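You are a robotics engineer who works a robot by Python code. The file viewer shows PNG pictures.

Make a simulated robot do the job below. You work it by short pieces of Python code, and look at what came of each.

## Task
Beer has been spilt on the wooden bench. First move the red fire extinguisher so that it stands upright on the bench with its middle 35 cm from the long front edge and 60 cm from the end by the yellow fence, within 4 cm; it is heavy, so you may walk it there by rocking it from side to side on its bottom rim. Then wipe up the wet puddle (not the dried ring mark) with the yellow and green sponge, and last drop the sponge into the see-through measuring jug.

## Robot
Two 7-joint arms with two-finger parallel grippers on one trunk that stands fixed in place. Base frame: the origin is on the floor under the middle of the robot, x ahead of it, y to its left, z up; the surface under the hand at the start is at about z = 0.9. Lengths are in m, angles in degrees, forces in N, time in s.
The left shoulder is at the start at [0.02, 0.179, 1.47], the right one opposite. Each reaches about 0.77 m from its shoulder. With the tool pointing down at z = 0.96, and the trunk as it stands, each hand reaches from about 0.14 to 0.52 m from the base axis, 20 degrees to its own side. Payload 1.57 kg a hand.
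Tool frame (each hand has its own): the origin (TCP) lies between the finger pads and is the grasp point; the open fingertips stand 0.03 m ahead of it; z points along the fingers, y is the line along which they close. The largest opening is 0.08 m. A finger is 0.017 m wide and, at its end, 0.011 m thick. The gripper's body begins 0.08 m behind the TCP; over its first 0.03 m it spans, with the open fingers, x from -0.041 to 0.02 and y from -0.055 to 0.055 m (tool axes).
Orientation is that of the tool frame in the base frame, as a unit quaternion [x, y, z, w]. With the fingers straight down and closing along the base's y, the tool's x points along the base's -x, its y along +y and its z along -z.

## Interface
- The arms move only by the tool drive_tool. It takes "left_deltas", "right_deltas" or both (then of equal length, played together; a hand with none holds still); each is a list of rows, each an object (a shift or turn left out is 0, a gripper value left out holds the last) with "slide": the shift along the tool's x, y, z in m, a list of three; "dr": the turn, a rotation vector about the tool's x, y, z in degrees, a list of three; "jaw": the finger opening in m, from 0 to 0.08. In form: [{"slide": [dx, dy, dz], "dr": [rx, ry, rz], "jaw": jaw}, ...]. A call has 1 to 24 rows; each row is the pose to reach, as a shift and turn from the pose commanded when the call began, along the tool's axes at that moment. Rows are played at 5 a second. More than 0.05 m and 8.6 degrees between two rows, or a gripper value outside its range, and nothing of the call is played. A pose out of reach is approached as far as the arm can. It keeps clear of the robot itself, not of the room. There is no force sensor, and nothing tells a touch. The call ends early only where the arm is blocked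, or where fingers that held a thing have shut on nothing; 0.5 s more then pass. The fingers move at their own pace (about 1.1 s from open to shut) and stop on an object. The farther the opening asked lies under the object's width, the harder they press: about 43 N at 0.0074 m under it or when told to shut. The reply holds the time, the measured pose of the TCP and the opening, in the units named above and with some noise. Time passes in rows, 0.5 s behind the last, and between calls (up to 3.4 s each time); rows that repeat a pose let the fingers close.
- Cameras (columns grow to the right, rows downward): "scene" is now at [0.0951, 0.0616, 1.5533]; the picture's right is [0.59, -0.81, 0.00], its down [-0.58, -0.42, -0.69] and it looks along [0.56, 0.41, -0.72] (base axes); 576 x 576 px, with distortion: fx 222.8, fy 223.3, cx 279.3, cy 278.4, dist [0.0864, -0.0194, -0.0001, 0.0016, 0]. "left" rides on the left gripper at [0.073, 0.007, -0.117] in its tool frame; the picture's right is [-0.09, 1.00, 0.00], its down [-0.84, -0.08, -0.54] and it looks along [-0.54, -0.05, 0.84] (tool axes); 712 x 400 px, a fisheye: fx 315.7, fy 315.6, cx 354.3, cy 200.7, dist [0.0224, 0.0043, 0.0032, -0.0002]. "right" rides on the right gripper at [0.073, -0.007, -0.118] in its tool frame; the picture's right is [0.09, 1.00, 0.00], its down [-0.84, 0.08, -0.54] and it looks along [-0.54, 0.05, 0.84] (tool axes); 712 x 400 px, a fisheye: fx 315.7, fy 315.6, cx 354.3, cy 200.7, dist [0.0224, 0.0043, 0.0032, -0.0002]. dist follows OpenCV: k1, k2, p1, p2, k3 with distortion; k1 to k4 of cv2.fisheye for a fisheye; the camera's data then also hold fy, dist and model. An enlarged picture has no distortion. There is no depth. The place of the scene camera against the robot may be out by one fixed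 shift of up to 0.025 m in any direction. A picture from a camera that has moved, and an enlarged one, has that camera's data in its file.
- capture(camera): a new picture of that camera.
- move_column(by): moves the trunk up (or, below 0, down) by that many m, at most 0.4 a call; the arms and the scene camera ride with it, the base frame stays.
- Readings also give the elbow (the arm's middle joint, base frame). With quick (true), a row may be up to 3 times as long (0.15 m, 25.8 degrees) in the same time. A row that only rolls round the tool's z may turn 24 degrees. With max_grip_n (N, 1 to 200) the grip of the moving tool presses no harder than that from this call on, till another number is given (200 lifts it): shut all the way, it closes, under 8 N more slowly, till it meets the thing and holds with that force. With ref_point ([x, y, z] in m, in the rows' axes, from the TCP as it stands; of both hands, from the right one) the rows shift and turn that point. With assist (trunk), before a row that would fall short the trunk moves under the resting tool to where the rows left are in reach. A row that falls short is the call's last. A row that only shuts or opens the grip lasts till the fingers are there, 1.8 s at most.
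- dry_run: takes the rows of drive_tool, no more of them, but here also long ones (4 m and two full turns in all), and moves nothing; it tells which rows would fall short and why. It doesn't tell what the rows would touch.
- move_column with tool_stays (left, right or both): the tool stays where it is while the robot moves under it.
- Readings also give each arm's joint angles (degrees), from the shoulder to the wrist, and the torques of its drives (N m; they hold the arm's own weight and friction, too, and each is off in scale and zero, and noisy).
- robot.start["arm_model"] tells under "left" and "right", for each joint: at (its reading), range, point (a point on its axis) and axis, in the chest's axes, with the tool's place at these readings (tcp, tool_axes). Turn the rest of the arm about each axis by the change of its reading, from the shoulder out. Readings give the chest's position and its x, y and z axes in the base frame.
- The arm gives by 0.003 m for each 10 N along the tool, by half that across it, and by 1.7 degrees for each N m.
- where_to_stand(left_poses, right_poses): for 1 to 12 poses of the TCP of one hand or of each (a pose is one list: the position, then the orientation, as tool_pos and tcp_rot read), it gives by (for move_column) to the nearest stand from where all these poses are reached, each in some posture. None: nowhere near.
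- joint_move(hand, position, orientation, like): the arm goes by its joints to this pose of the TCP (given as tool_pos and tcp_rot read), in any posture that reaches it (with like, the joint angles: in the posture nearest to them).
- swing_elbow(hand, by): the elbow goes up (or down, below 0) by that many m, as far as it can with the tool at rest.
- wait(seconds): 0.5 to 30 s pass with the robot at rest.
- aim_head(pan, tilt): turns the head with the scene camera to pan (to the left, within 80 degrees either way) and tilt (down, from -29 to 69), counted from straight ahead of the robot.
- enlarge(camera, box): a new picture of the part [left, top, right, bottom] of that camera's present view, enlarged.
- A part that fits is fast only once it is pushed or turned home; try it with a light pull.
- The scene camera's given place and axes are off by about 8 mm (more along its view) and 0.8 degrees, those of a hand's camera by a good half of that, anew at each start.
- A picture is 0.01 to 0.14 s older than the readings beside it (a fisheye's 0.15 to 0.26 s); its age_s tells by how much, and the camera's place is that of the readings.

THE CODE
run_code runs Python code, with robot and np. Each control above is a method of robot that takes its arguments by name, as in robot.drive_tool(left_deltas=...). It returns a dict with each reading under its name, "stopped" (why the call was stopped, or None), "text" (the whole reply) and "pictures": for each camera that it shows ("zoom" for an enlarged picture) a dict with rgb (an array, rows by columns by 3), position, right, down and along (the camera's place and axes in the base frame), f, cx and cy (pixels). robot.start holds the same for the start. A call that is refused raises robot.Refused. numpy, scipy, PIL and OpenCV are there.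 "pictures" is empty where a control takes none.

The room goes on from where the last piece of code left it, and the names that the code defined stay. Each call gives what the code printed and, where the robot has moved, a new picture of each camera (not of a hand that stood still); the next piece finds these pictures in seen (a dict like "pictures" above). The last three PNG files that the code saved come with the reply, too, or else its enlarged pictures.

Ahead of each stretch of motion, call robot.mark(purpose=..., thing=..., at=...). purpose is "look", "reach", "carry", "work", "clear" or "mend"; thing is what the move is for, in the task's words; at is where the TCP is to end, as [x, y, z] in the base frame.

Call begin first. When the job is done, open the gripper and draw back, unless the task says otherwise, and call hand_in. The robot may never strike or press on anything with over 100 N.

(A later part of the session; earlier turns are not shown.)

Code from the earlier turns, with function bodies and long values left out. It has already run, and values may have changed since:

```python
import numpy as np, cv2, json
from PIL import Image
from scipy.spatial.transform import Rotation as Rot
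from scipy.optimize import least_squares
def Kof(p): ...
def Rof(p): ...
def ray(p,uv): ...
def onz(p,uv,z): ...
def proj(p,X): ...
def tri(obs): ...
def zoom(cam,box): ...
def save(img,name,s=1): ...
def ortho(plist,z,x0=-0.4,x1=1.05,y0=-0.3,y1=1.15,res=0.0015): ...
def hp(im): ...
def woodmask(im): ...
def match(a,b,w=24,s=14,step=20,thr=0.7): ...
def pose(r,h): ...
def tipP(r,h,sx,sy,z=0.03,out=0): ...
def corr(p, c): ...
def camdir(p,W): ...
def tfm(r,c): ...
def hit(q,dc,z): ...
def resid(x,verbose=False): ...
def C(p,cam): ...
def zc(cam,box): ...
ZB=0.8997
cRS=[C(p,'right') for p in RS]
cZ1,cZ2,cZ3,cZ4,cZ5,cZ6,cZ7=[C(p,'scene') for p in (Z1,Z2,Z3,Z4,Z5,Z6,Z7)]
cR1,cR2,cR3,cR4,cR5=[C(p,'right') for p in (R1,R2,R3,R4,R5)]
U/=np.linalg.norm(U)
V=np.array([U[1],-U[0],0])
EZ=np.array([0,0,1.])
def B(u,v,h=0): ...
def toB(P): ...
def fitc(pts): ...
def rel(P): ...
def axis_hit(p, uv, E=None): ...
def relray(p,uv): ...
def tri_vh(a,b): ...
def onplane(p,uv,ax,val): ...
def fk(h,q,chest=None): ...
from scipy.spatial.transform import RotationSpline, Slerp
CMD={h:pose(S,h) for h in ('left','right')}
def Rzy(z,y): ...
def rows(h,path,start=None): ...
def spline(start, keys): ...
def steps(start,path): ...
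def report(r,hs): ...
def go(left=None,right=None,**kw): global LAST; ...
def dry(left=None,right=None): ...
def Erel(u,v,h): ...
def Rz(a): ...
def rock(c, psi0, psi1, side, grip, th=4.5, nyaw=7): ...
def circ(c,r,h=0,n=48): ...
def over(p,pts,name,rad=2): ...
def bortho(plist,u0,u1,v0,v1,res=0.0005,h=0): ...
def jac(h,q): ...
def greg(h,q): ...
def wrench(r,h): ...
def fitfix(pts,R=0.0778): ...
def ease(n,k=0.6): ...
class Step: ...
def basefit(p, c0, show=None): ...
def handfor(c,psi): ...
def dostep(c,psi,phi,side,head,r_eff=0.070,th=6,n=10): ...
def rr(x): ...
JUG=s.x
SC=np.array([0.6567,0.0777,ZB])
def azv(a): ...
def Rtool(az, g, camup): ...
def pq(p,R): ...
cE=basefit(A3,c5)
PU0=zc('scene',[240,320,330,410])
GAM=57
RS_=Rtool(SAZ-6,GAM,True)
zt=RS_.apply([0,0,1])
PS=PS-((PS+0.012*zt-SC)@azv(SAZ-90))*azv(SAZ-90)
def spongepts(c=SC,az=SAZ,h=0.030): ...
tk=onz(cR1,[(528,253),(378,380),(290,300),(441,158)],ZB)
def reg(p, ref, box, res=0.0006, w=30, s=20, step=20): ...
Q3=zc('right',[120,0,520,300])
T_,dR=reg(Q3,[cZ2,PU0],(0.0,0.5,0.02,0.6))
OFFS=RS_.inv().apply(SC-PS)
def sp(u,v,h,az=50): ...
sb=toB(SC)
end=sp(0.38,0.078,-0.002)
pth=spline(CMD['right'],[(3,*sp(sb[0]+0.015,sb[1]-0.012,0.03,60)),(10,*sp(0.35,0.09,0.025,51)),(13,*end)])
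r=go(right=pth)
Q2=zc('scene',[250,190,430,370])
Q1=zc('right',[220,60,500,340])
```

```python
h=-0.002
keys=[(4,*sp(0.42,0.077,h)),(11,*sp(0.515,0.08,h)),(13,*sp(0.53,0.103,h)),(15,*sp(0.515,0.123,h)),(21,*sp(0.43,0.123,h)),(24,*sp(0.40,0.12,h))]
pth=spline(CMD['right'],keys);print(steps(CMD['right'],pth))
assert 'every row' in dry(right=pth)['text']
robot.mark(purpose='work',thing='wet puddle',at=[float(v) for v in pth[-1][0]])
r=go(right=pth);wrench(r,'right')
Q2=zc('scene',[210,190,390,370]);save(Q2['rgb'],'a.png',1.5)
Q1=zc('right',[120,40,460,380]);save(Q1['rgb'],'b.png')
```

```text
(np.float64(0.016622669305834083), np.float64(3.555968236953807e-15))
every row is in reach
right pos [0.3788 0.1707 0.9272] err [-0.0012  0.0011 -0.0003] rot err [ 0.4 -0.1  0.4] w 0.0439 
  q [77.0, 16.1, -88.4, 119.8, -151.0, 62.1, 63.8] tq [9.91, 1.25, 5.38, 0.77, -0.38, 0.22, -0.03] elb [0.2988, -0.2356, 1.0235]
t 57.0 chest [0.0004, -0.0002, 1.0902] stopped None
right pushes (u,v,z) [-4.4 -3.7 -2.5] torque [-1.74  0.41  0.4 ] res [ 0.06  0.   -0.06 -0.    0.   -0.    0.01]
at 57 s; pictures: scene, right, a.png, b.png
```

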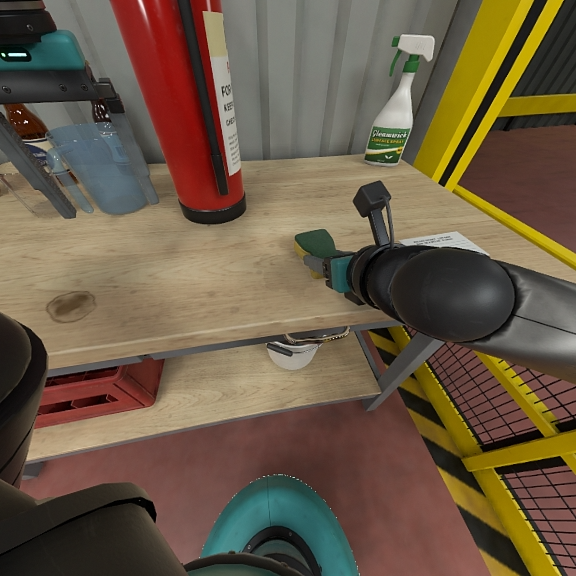

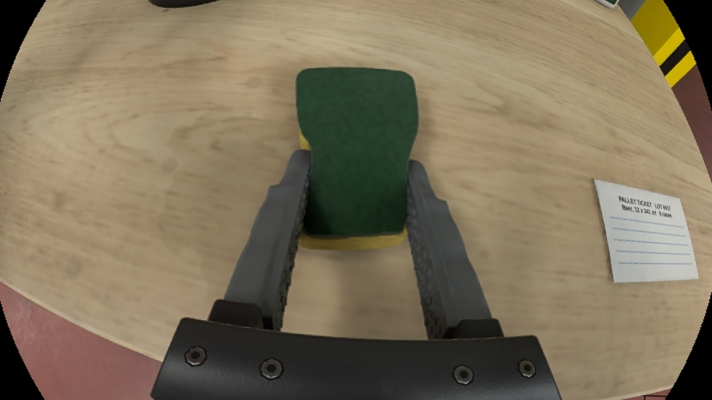

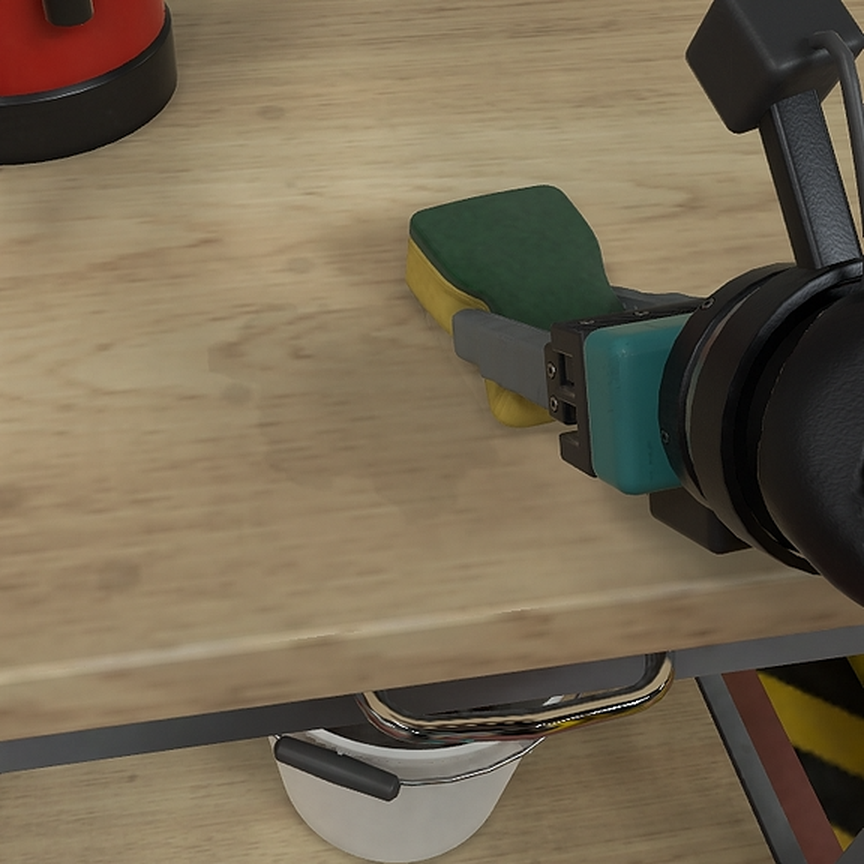

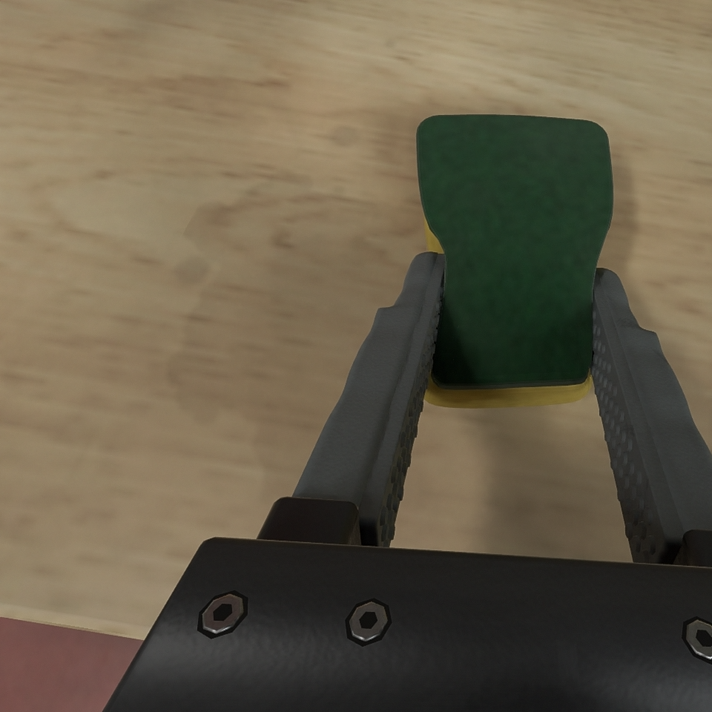

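```python
def enh(im,k=5):
    f=cv2.GaussianBlur(im.astype('f4'),(0,0),1.5);m=np.median(f[woodmask(im)],0);return np.clip((f-m)*k+150,0,255).astype('u1')
PL=zc('left',[60,0,220,130]);PSn=zc('scene',[235,220,345,330])
a,_=bortho([PSn],0.36,0.58,-0.01,0.21,0.0004);b,_=bortho([PL],0.36,0.58,-0.01,0.21,0.0004)
save(np.vstack([np.hstack([a,b]),np.hstack([enh(a),enh(b)])]),'a.png')
```

```text
at 57 s; pictures: a.png
```

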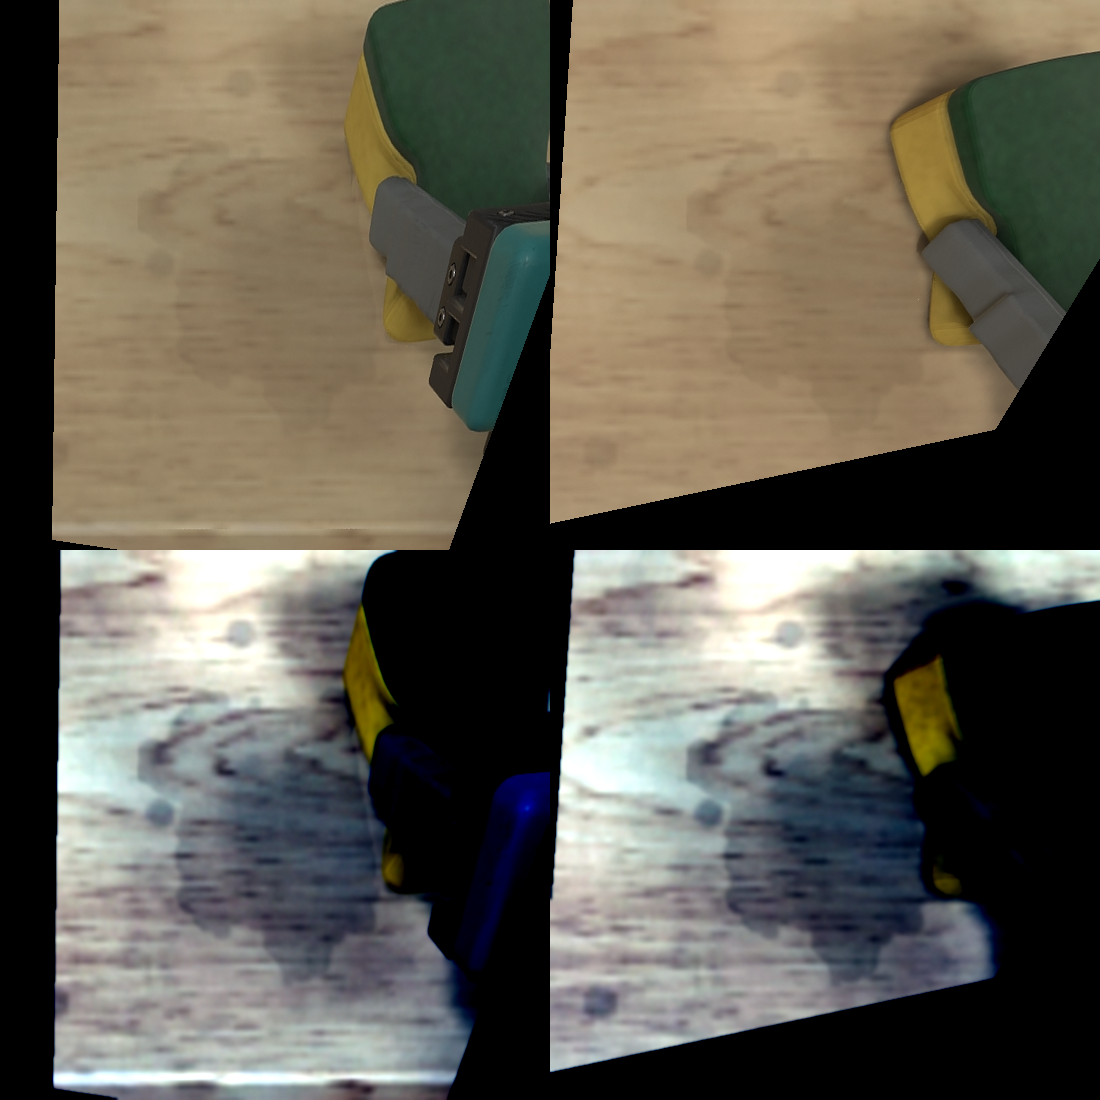

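```python
HAZ=57;HG=79;HC=B(0.40,0.09,0.055)
RH=Rtool(HAZ,HG,True);PH=HC-RH.apply(OFFS)
pit=np.radians(HG-GAM);Ls=azv(HAZ)*np.cos(pit)+EZ*np.sin(pit);Ns=-azv(HAZ)*np.sin(pit)+EZ*np.cos(pit)
RL=Rtool(HAZ,-16,False);zl=RL.apply([0,0,1]);PLG=HC+0.018*Ls+0.005*Ns-0.03*zl;PLP=PLG-0.055*zl
print(toB(PLG),toB(PLP),'wrist',toB(PLP-0.2085*zl))
pr=spline(CMD['right'],[(3,CMD['right'][0]+(PH-CMD['right'][0])*[0.15,0.15,0.45],Slerp([0,1],Rot.concatenate([CMD['right'][1],RH]))(0.2)),(10,PH,RH)]);pr+=[pr[-1]]*3
pl=spline(CMD['left'],[(13,PLP,RL)])
print(steps(CMD['right'],pr),steps(CMD['left'],pl))
dry(left=pl+[[PLG,RL]],right=pr+[pr[-1]])
JAZ=50;RJ=Rtool(JAZ,44,False);OFFL=RL.inv().apply(HC+0.015*Ns-PLG)
PJ=np.array([JUG[0],JUG[1],JUG[2]-0.005])-RJ.apply(OFFL);print(PJ,toB(PJ))
dry(left=[[PLP,RL],[PLG,RL],[PLP,RL],[B(0.75,0.14,0.22),Rtool(52,20,False)],[PJ+0.08*EZ,RJ],[PJ,RJ]],right=[pr[-1]]*6);
```

```text
[0.405  0.1125 0.0952] [0.4082 0.1274 0.1481] wrist [0.4205 0.1835 0.3485]
(np.float64(0.00869084949788546), np.float64(3.5290687268153524)) (np.float64(0.032471845243762516), np.float64(2.373312410053407))
every row is in reach
[0.2922 0.6639 1.0753] [0.8107 0.3749 0.1756]
every row is in reach
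at 57 s; pictures: scene
```

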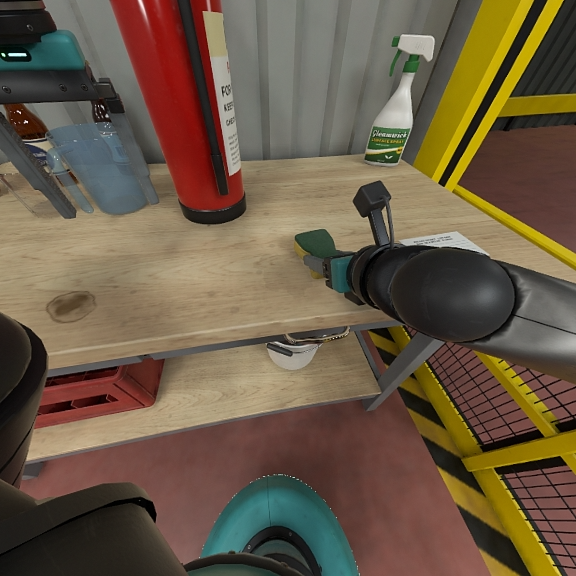

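```python
robot.mark(purpose='reach',thing='yellow and green sponge',at=[float(v) for v in PLG])
r=go(left=pl,right=pr)
Q2=zc('scene',[230,110,430,330]);save(Q2['rgb'],'a.png',1.5)
def sp3(): 
    t=np.linspace(-0.8,0.8,7);s=azv(HAZ-90)
    return np.array([HC+Ns*0.030+Ls*0.0477*a+s*0.0327*b for a,b in [(x,y) for x in t for y in (-1,1)]+[(y,x) for x in t for y in (-1,1)]])
Q1=zc('left',[230,70,490,330]);over(Q1,sp3(),'b.png')
PSn=zc('scene',[235,220,345,330]);a,_=bortho([PSn],0.36,0.58,-0.01,0.21,0.0004);save(np.hstack([a,enh(a,3)]),'c.png')
```

```text
left pos [0.3982 0.2014 1.0454] err [-0.0005 -0.0021 -0.0024] rot err [-0.1  0.2  0.2] w 0.0799 
  q [-43.1, 135.7, 49.5, 87.2, 137.7, -88.9, 87.3] tq [11.46, 3.28, 4.45, -2.71, 0.26, 0.1, 0.1] elb [0.1875, 0.3668, 1.2404]
right pos [0.3581 0.1397 0.9713] err [0.0014 0.0009 0.0002] rot err [-0.1 -0.1 -0.1] w 0.0438 
  q [40.1, 23.0, -60.7, 132.1, -164.1, 51.0, 33.8] tq [8.03, -1.08, 4.94, 3.77, -0.52, -1.01, -0.05] elb [0.2108, -0.2685, 0.8868]
t 60.0 chest [0.0007, -0.0002, 1.0903] stopped None
at 60 s; pictures: scene, right, left, a.png, b.png, c.png
```

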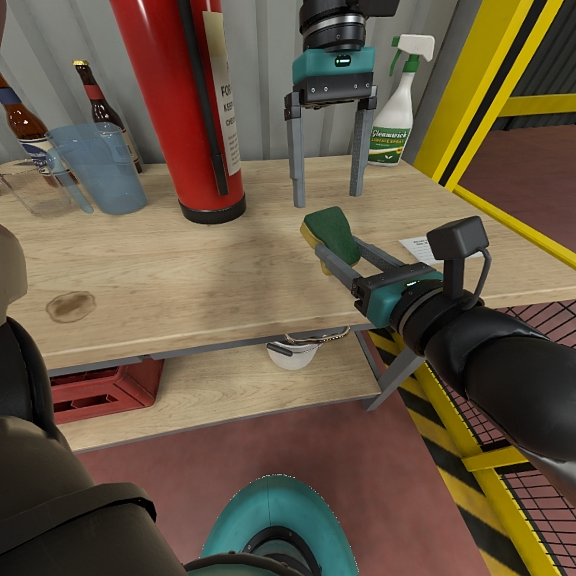

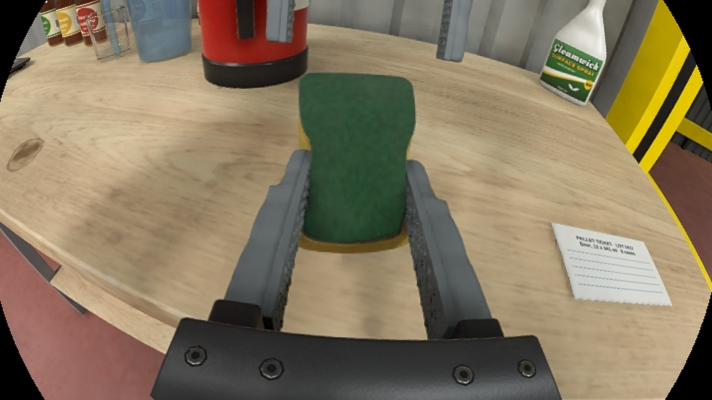

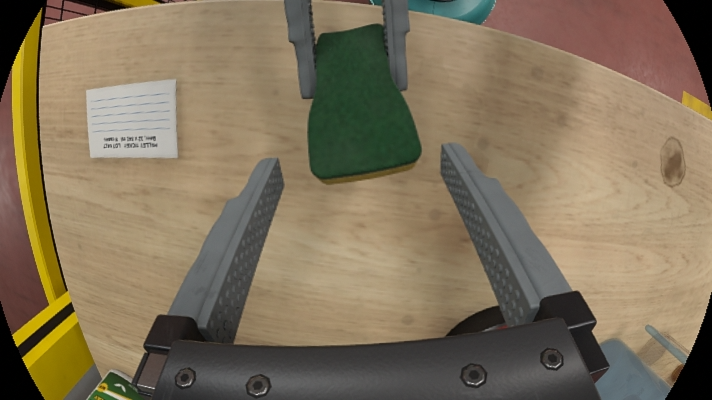

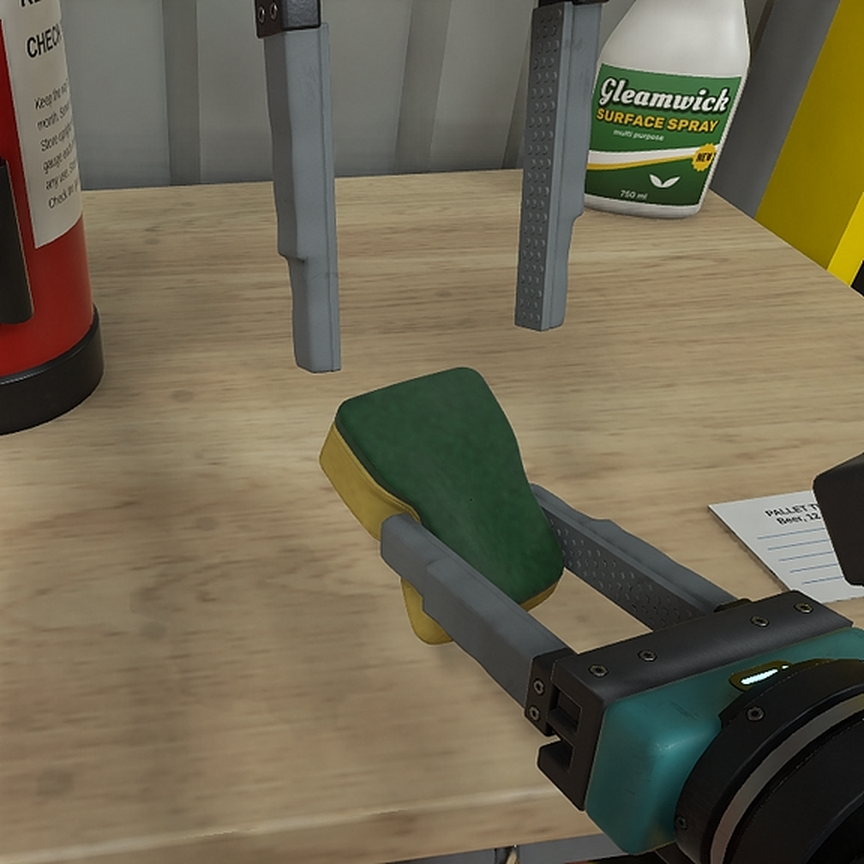

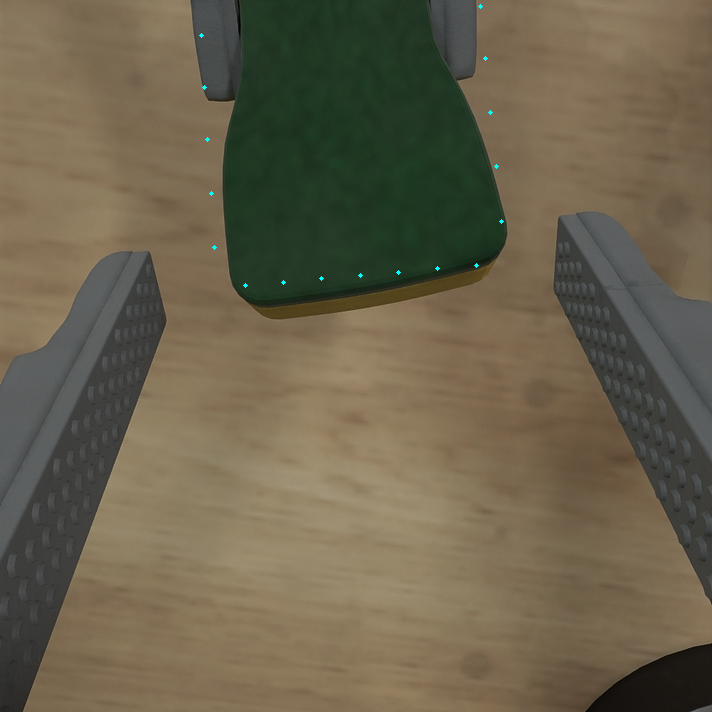

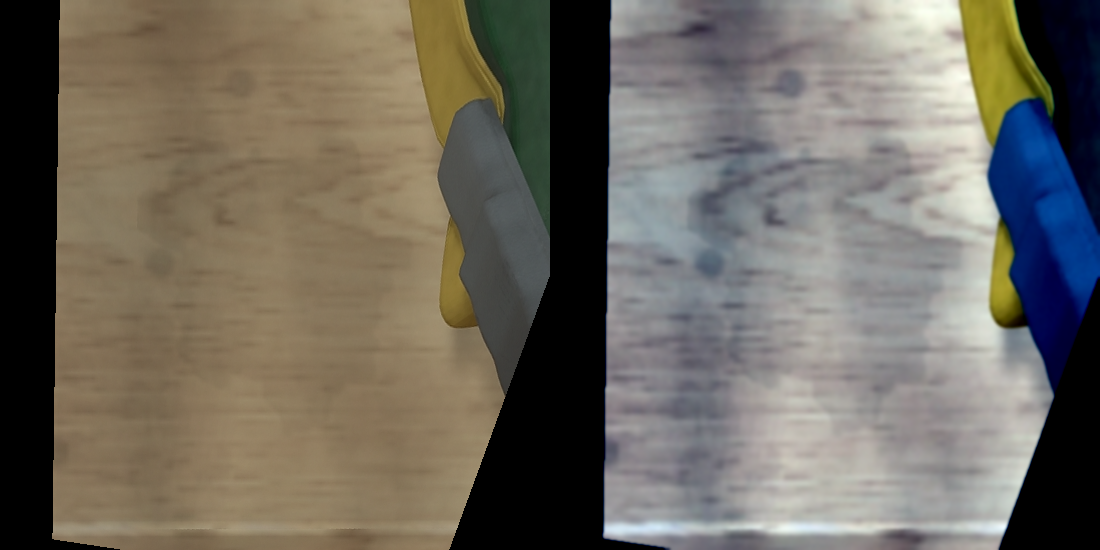

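```python
PLG2=PLG+0.002*azv(HAZ+90)+np.array([0.0005,0.002,0.0015])+0.001*Ls
pth=spline(CMD['left'],[(5,PLG2,RL)])+[[PLG2,RL,0.046]]
r=go(left=pth,max_grip_n=12)
Q2=zc('scene',[270,170,400,300]);save(Q2['rgb'],'a.png',1.5)
Q1=zc('left',[230,40,490,300]);save(Q1['rgb'],'b.png')
```

```text
left pos [0.3886 0.1948 0.9952] err [-0.0012  0.0001 -0.0016] rot err [-0.  -0.1  0.1] w 0.0475 
  q [-45.5, 133.4, 46.8, 95.4, 134.5, -80.4, 89.4] tq [10.67, 3.2, 4.82, -2.51, 0.36, -0.09, 0.0] elb [0.1847, 0.3748, 1.2253]
t 64.3 chest [0.0007, -0.0001, 1.0903] stopped None
at 64 s; pictures: scene, left, a.png, b.png
```

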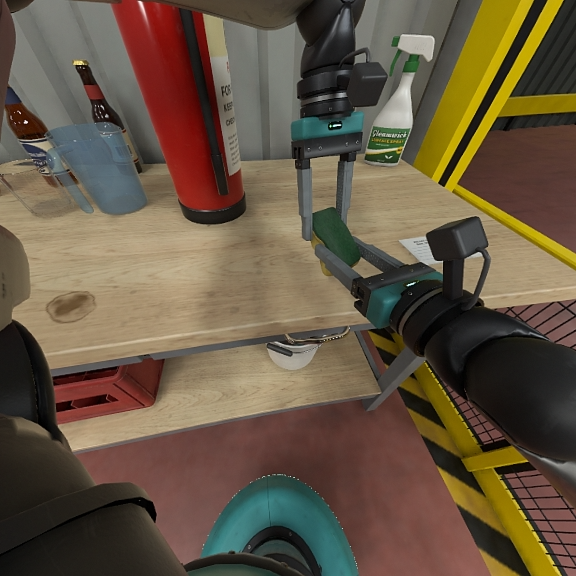

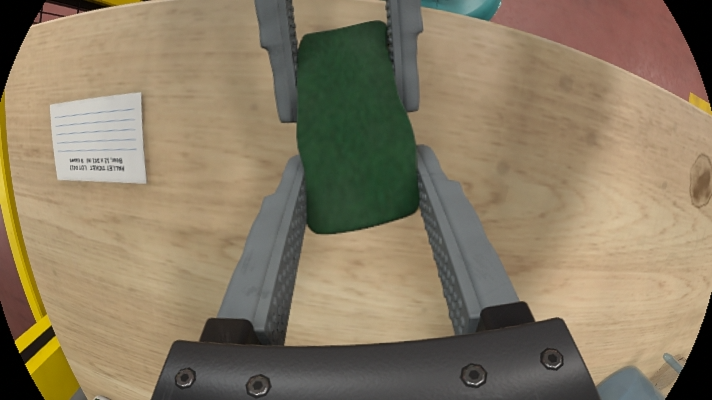

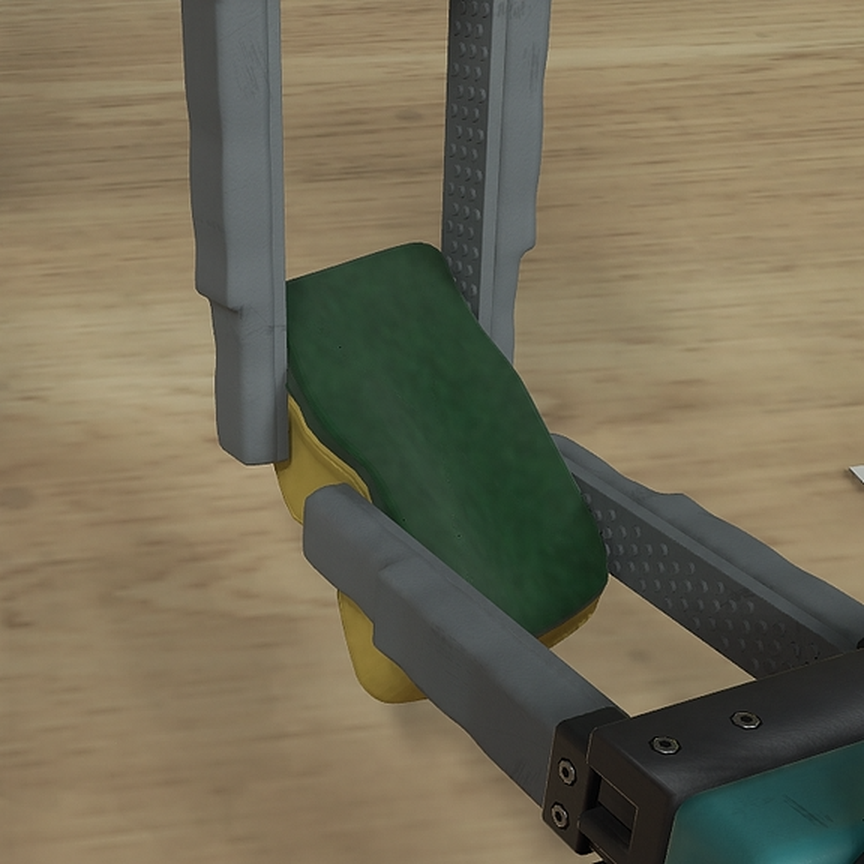

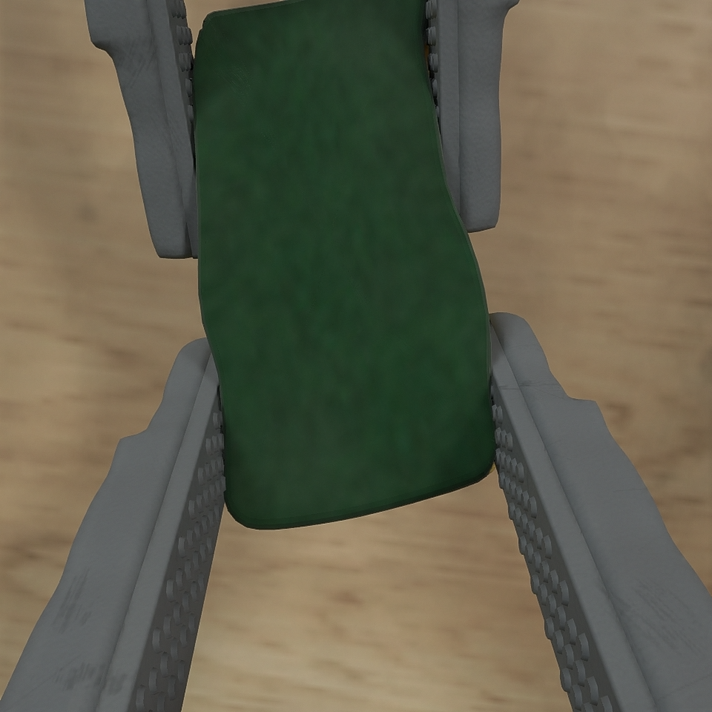

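```python
robot.mark(purpose='clear',thing='yellow and green sponge',at=[float(v) for v in CMD['right'][0]])
r=go(right=[[CMD['right'][0],CMD['right'][1],0.08]])
print(r['left_gripper_width'])
Q2=zc('scene',[270,170,400,300]);save(Q2['rgb'],'a.png',1.5)
Q1=zc('left',[220,0,500,280]);over(Q1,sp3(),'b.png')
```

```text
right pos [0.3582 0.1396 0.9711] err [ 0.0015  0.0008 -0.    ] rot err [-0.1 -0.1 -0.1] w 0.0796 
  q [40.1, 23.1, -60.7, 132.1, -164.0, 50.9, 33.7] tq [8.93, -0.49, 5.69, 3.57, -0.29, -1.05, -0.01] elb [0.209, -0.272, 0.8851]
t 65.2 chest [0.0007, -0.0002, 1.0903] stopped None
0.0472
at 65 s; pictures: scene, right, a.png, b.png
```

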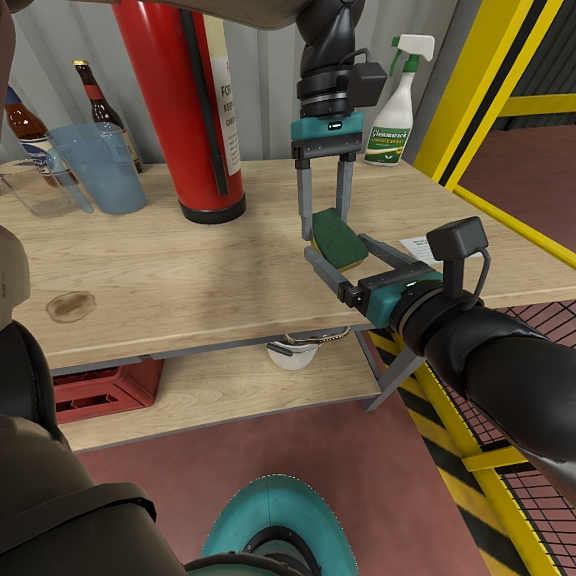

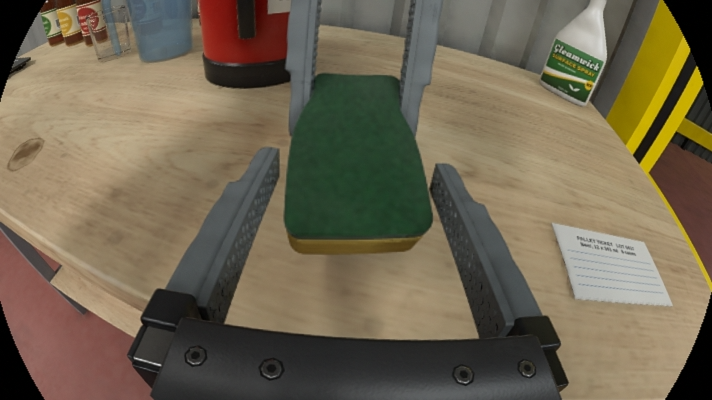

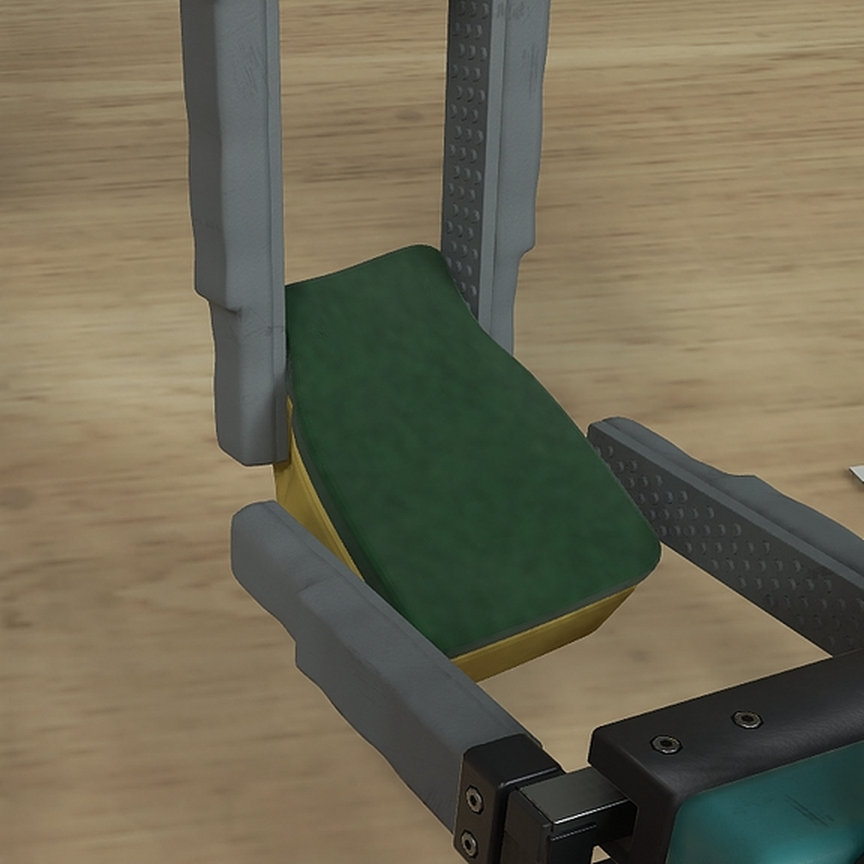

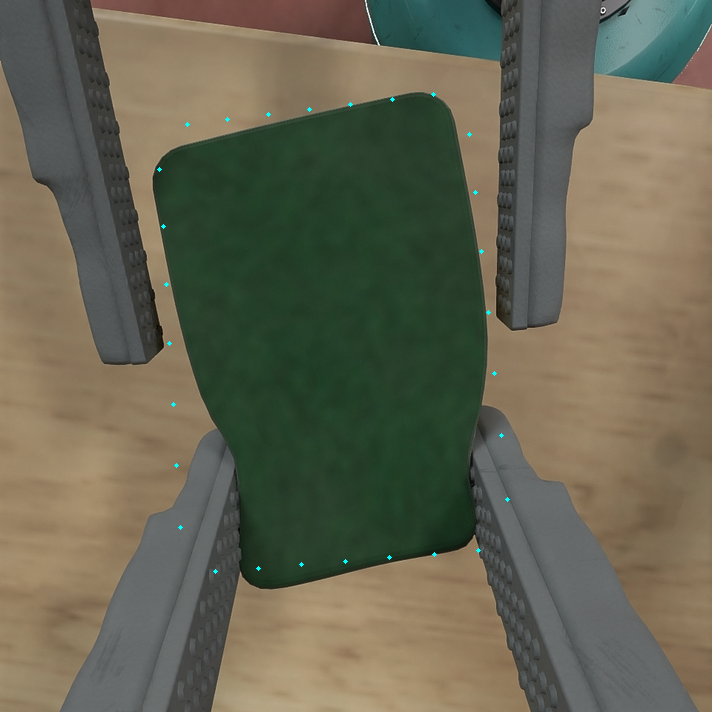

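```python
p0,R0=CMD['left'];OFFL=RL.inv().apply(HC+0.015*Ns+0.002*Ls-np.array(r['left_tool_pos']));OFFL[1]=-0.002
PJ=np.array([JUG[0],JUG[1],JUG[2]-0.012])-RJ.apply(OFFL);PJH=PJ+0.085*EZ
sl=Slerp([0,1],Rot.concatenate([R0,RJ]))
pl=spline(CMD['left'],[(4,p0+0.055*EZ+0.008*azv(HAZ),sl(0.03)),(11,B(0.62,0.13,0.215),sl(0.4)),(16,B(0.765,0.215,0.25),sl(0.78)),(23,PJH,RJ)])
PR=B(0.26,0.07,0.16);RR=Rtool(66,68,True)
pr=[[CMD['right'][0],CMD['right'][1],None]]*6+spline(CMD['right'],[(12,PR,RR)]);pr+=[pr[-1]]*5
print(steps(CMD['left'],pl),steps(CMD['right'],pr))
hp_pts=np.array([[x,y,z] for x in(-0.06,0.03) for y in(-0.06,0.06) for z in(-0.22,-0.12,-0.08)]+[[0,y,0.03] for y in(-.05,.05)])
print('clear of extinguisher body',min(np.linalg.norm((w[0]+w[1].apply(hp_pts)-cE)[:,:2],axis=1).min() for w in pl)-0.075)
assert 'every row' in dry(left=pl+[[PJ,RJ]],right=pr+[pr[-1]])['text']
robot.mark(purpose='carry',thing='yellow and green sponge',at=[float(v) for v in PJ])
r=go(left=pl,right=pr)
rim=circ(np.array(JUG[:3]),JUG[3])
Q2=zc('scene',[10,40,200,230]);over(Q2,rim,'a.png',1)
Q1=zc('left',[200,0,520,300]);over(Q1,rim,'b.png')
```

```text
(np.float64(0.04014633195915693), np.float64(5.218369767353266)) (np.float64(0.019775704910853), np.float64(1.759048556622244))
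clear of extinguisher body 0.07291853959749241
every row is in reach
left pos [0.2902 0.6662 1.1491] err [-0.0009  0.0005 -0.0043] rot err [-0.2 -0.2 -0.1] w 0.0472 
  q [45.6, 107.1, -18.0, 79.9, 75.9, -81.6, 28.3] tq [3.32, 8.95, 4.72, -0.46, -0.28, 0.7, 0.03] elb [-0.0147, 0.4611, 1.161]
right pos [0.4622 0.0586 1.0601] err [0.0002 0.0009 0.0004] rot err [ 0.1 -0.2 -0.3] w 0.0796 
  q [71.7, 36.3, -56.7, 109.2, -99.0, 47.3, 1.2] tq [12.04, 0.63, 6.68, 1.57, 0.01, -1.01, -0.02] elb [0.2608, -0.3339, 1.0291]
t 70.3 chest [0.0007, -0.0003, 1.0901] stopped None
at 70 s; pictures: scene, right, left, a.png, b.png
```

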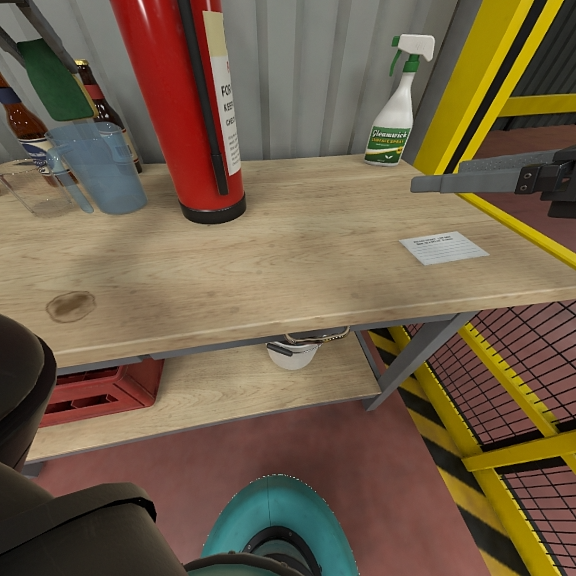

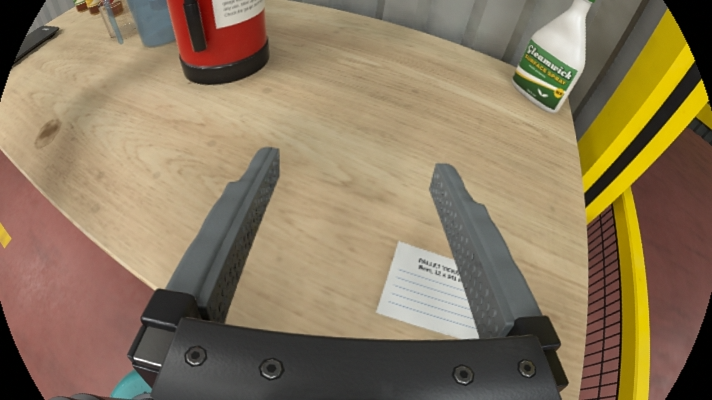

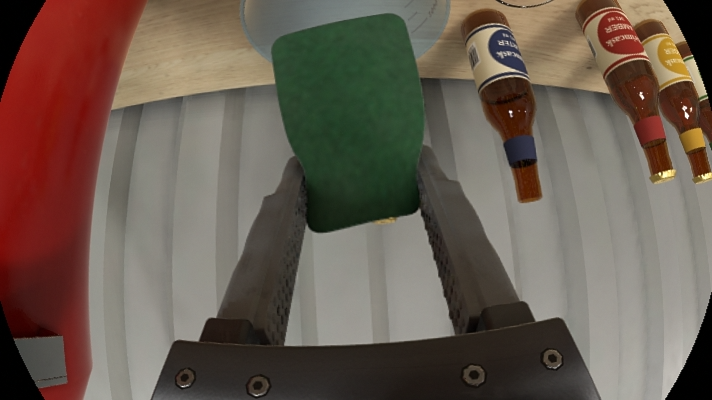

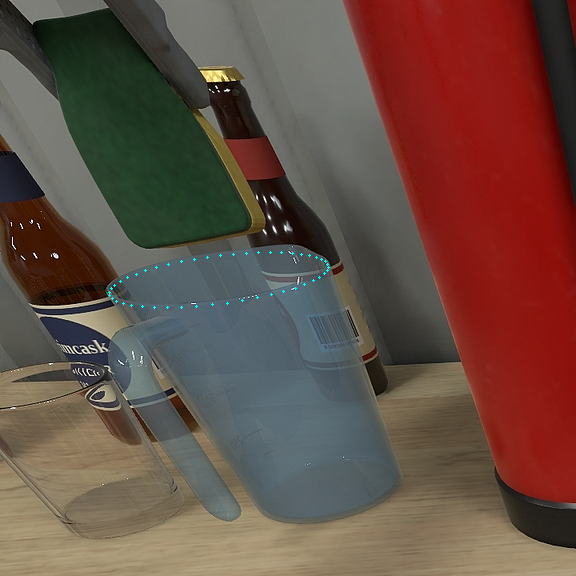

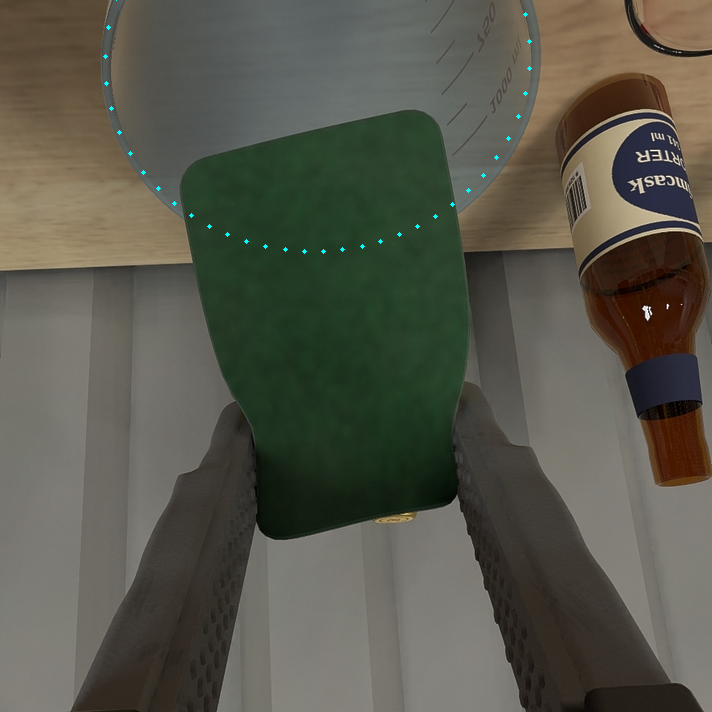

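```python
PJ2=PJ+0.011*EZ+0.001*U
pth=spline(CMD['left'],[(6,PJ2,RJ)])+[[PJ2,RJ,0.08]]
r=go(left=pth)
Q2=zc('scene',[10,60,200,250]);save(Q2['rgb'],'a.png',1.5)
```

```text
left pos [0.2896 0.6664 1.0784] err [-0.0008 -0.     -0.001 ] rot err [-0.  -0.4  0.1] w 0.0798 
  q [57.3, 112.1, -44.4, 89.7, 77.5, -67.7, 35.8] tq [2.22, 6.4, 5.68, -1.39, -0.28, 0.45, 0.02] elb [-0.0451, 0.4551, 1.154]
t 72.1 chest [0.0007, -0.0002, 1.0901] stopped None
at 72 s; pictures: scene, left, a.png
```

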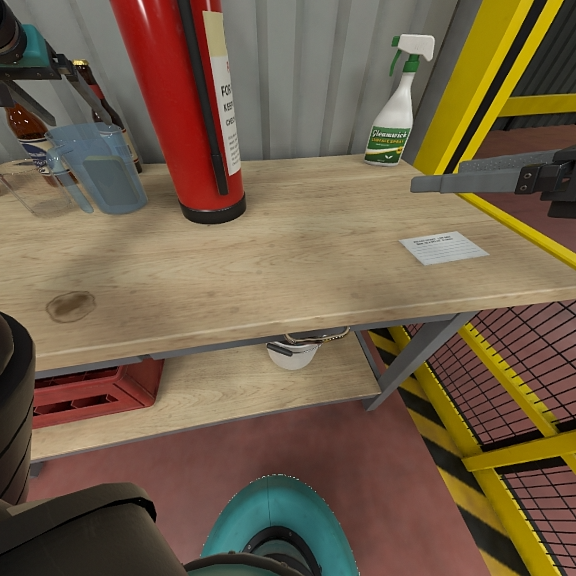

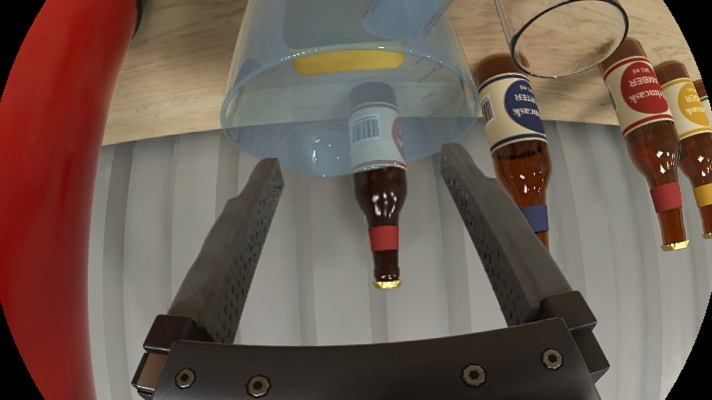

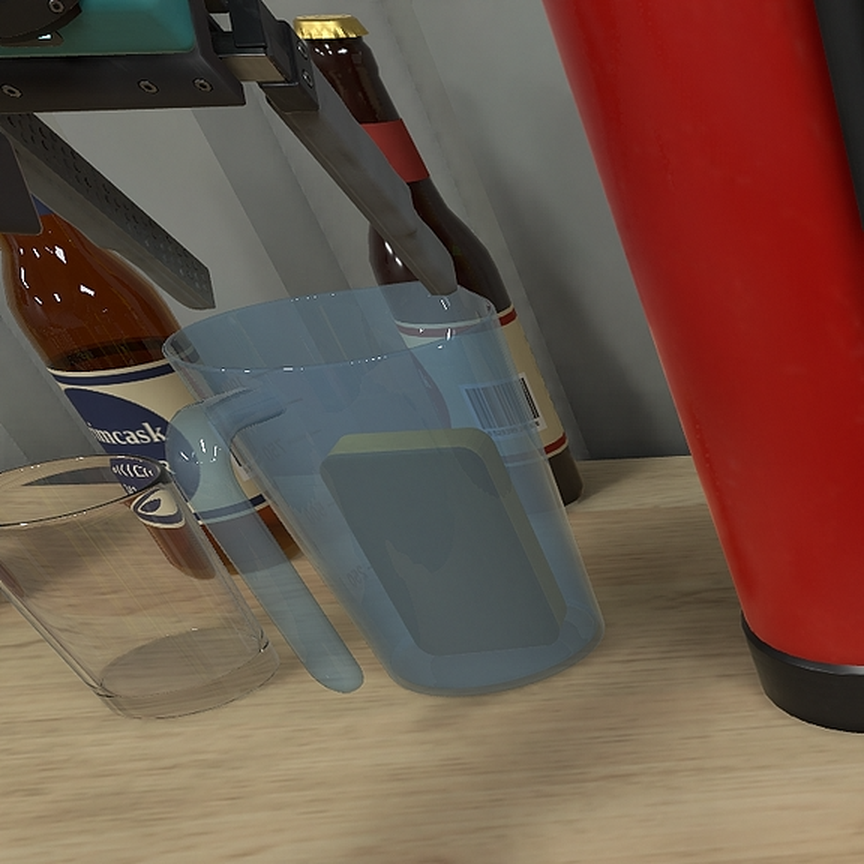

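```python
PE=B(0.82,0.22,0.28);RE=Rtool(55,30,False);sl=Slerp([0,1],Rot.concatenate([RJ,RE]))
pth=spline(CMD['left'],[(3,PJ2+0.05*EZ-0.02*V,sl(0.2)),(9,PE,RE)])
assert 'every row' in dry(left=pth)['text']
robot.mark(purpose='clear',thing='see-through measuring jug',at=[float(v) for v in PE])
r=go(left=pth)
A3=zc('scene',[150,130,280,260]);basefit(A3,cE)
B1=zc('right',[150,0,300,120]);basefit(B1,cE)
PSn=zc('scene',[225,210,355,340]);a,_=bortho([PSn],0.36,0.58,-0.01,0.21,0.0004);b,_=bortho([PU0],0.36,0.58,-0.01,0.21,0.0004);save(np.hstack([b,a]),'a.png')
Q2=zc('scene',[0,40,330,370]);save(Q2['rgb'],'b.png',1.5)
```

```text
every row is in reach
left pos [0.1749 0.5615 1.1762] err [-0.0005 -0.0002 -0.0035] rot err [ 0.  -0.2 -0. ] w 0.0798 
  q [55.8, 126.6, -23.4, 98.3, 97.4, -99.4, 39.1] tq [-0.22, 5.88, 4.57, -2.52, -0.18, 0.27, 0.05] elb [-0.1013, 0.4205, 1.2039]
t 74.8 chest [0.0003, 0.0001, 1.0909] stopped None
base [0.6017 0.3481 0.    ] 23 rms 0.0006
base [0.6062 0.3523 0.    ] 23 rms 0.0005
at 75 s; pictures: scene, left, a.png, b.png
```

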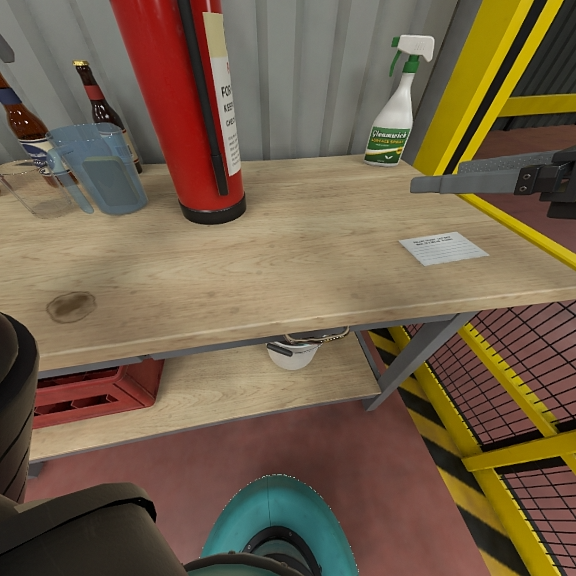

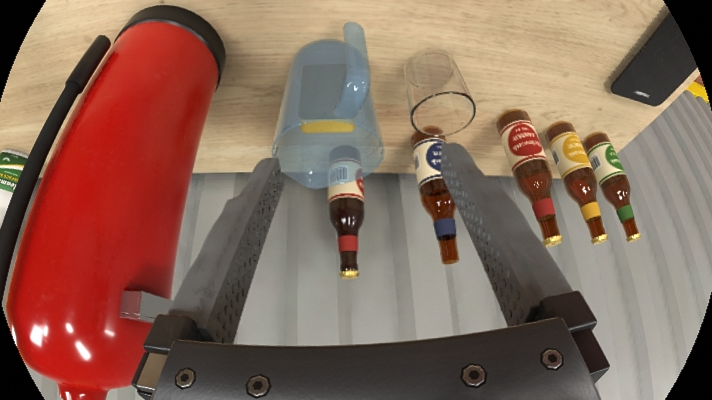

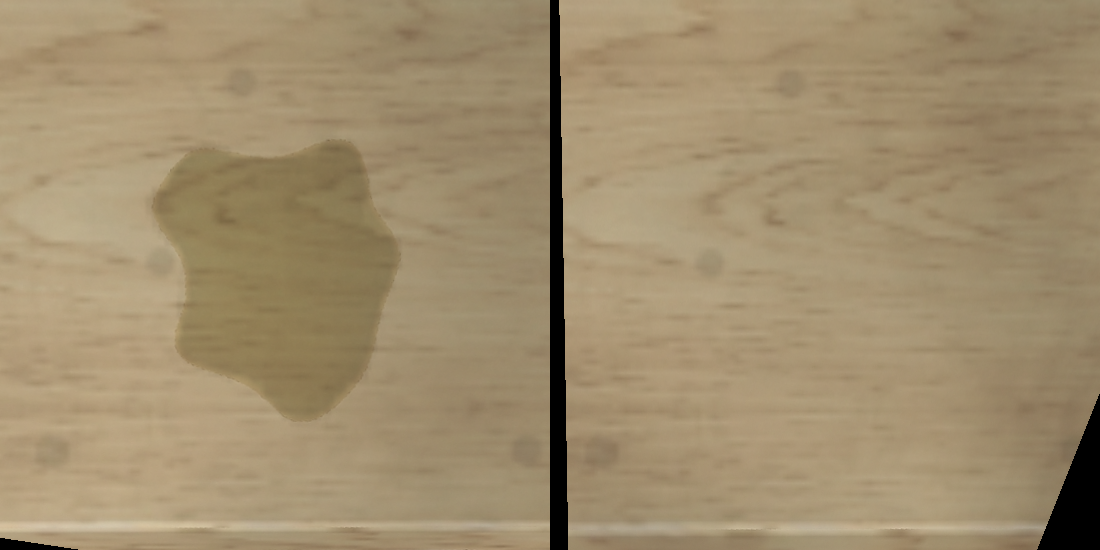

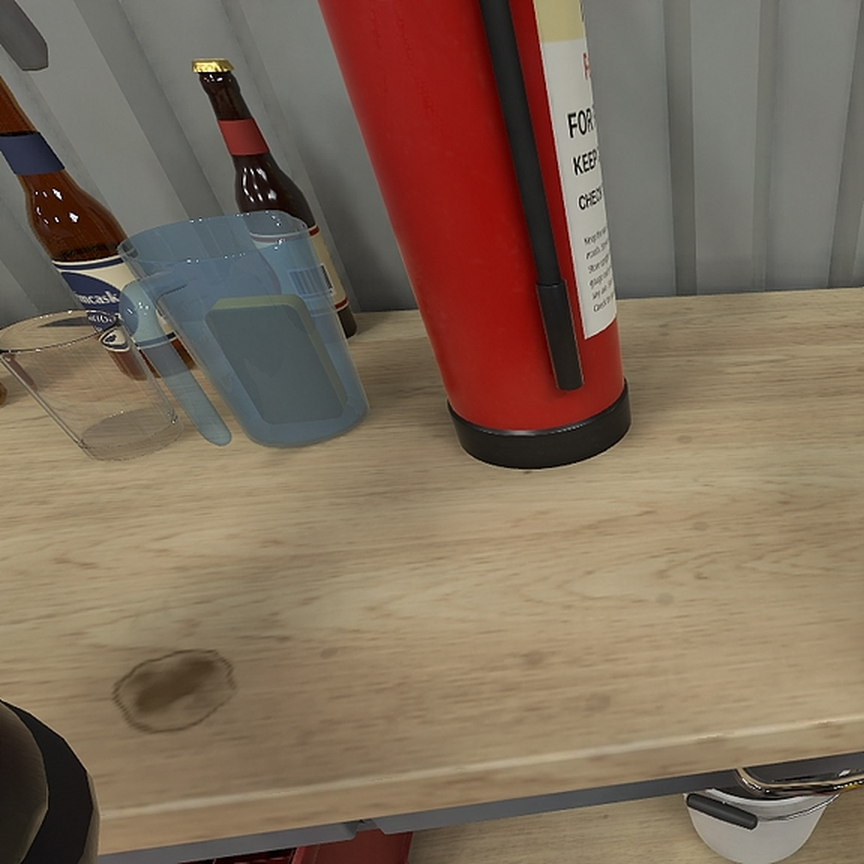

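Request:
hand_in()

```text
Handed in.
```

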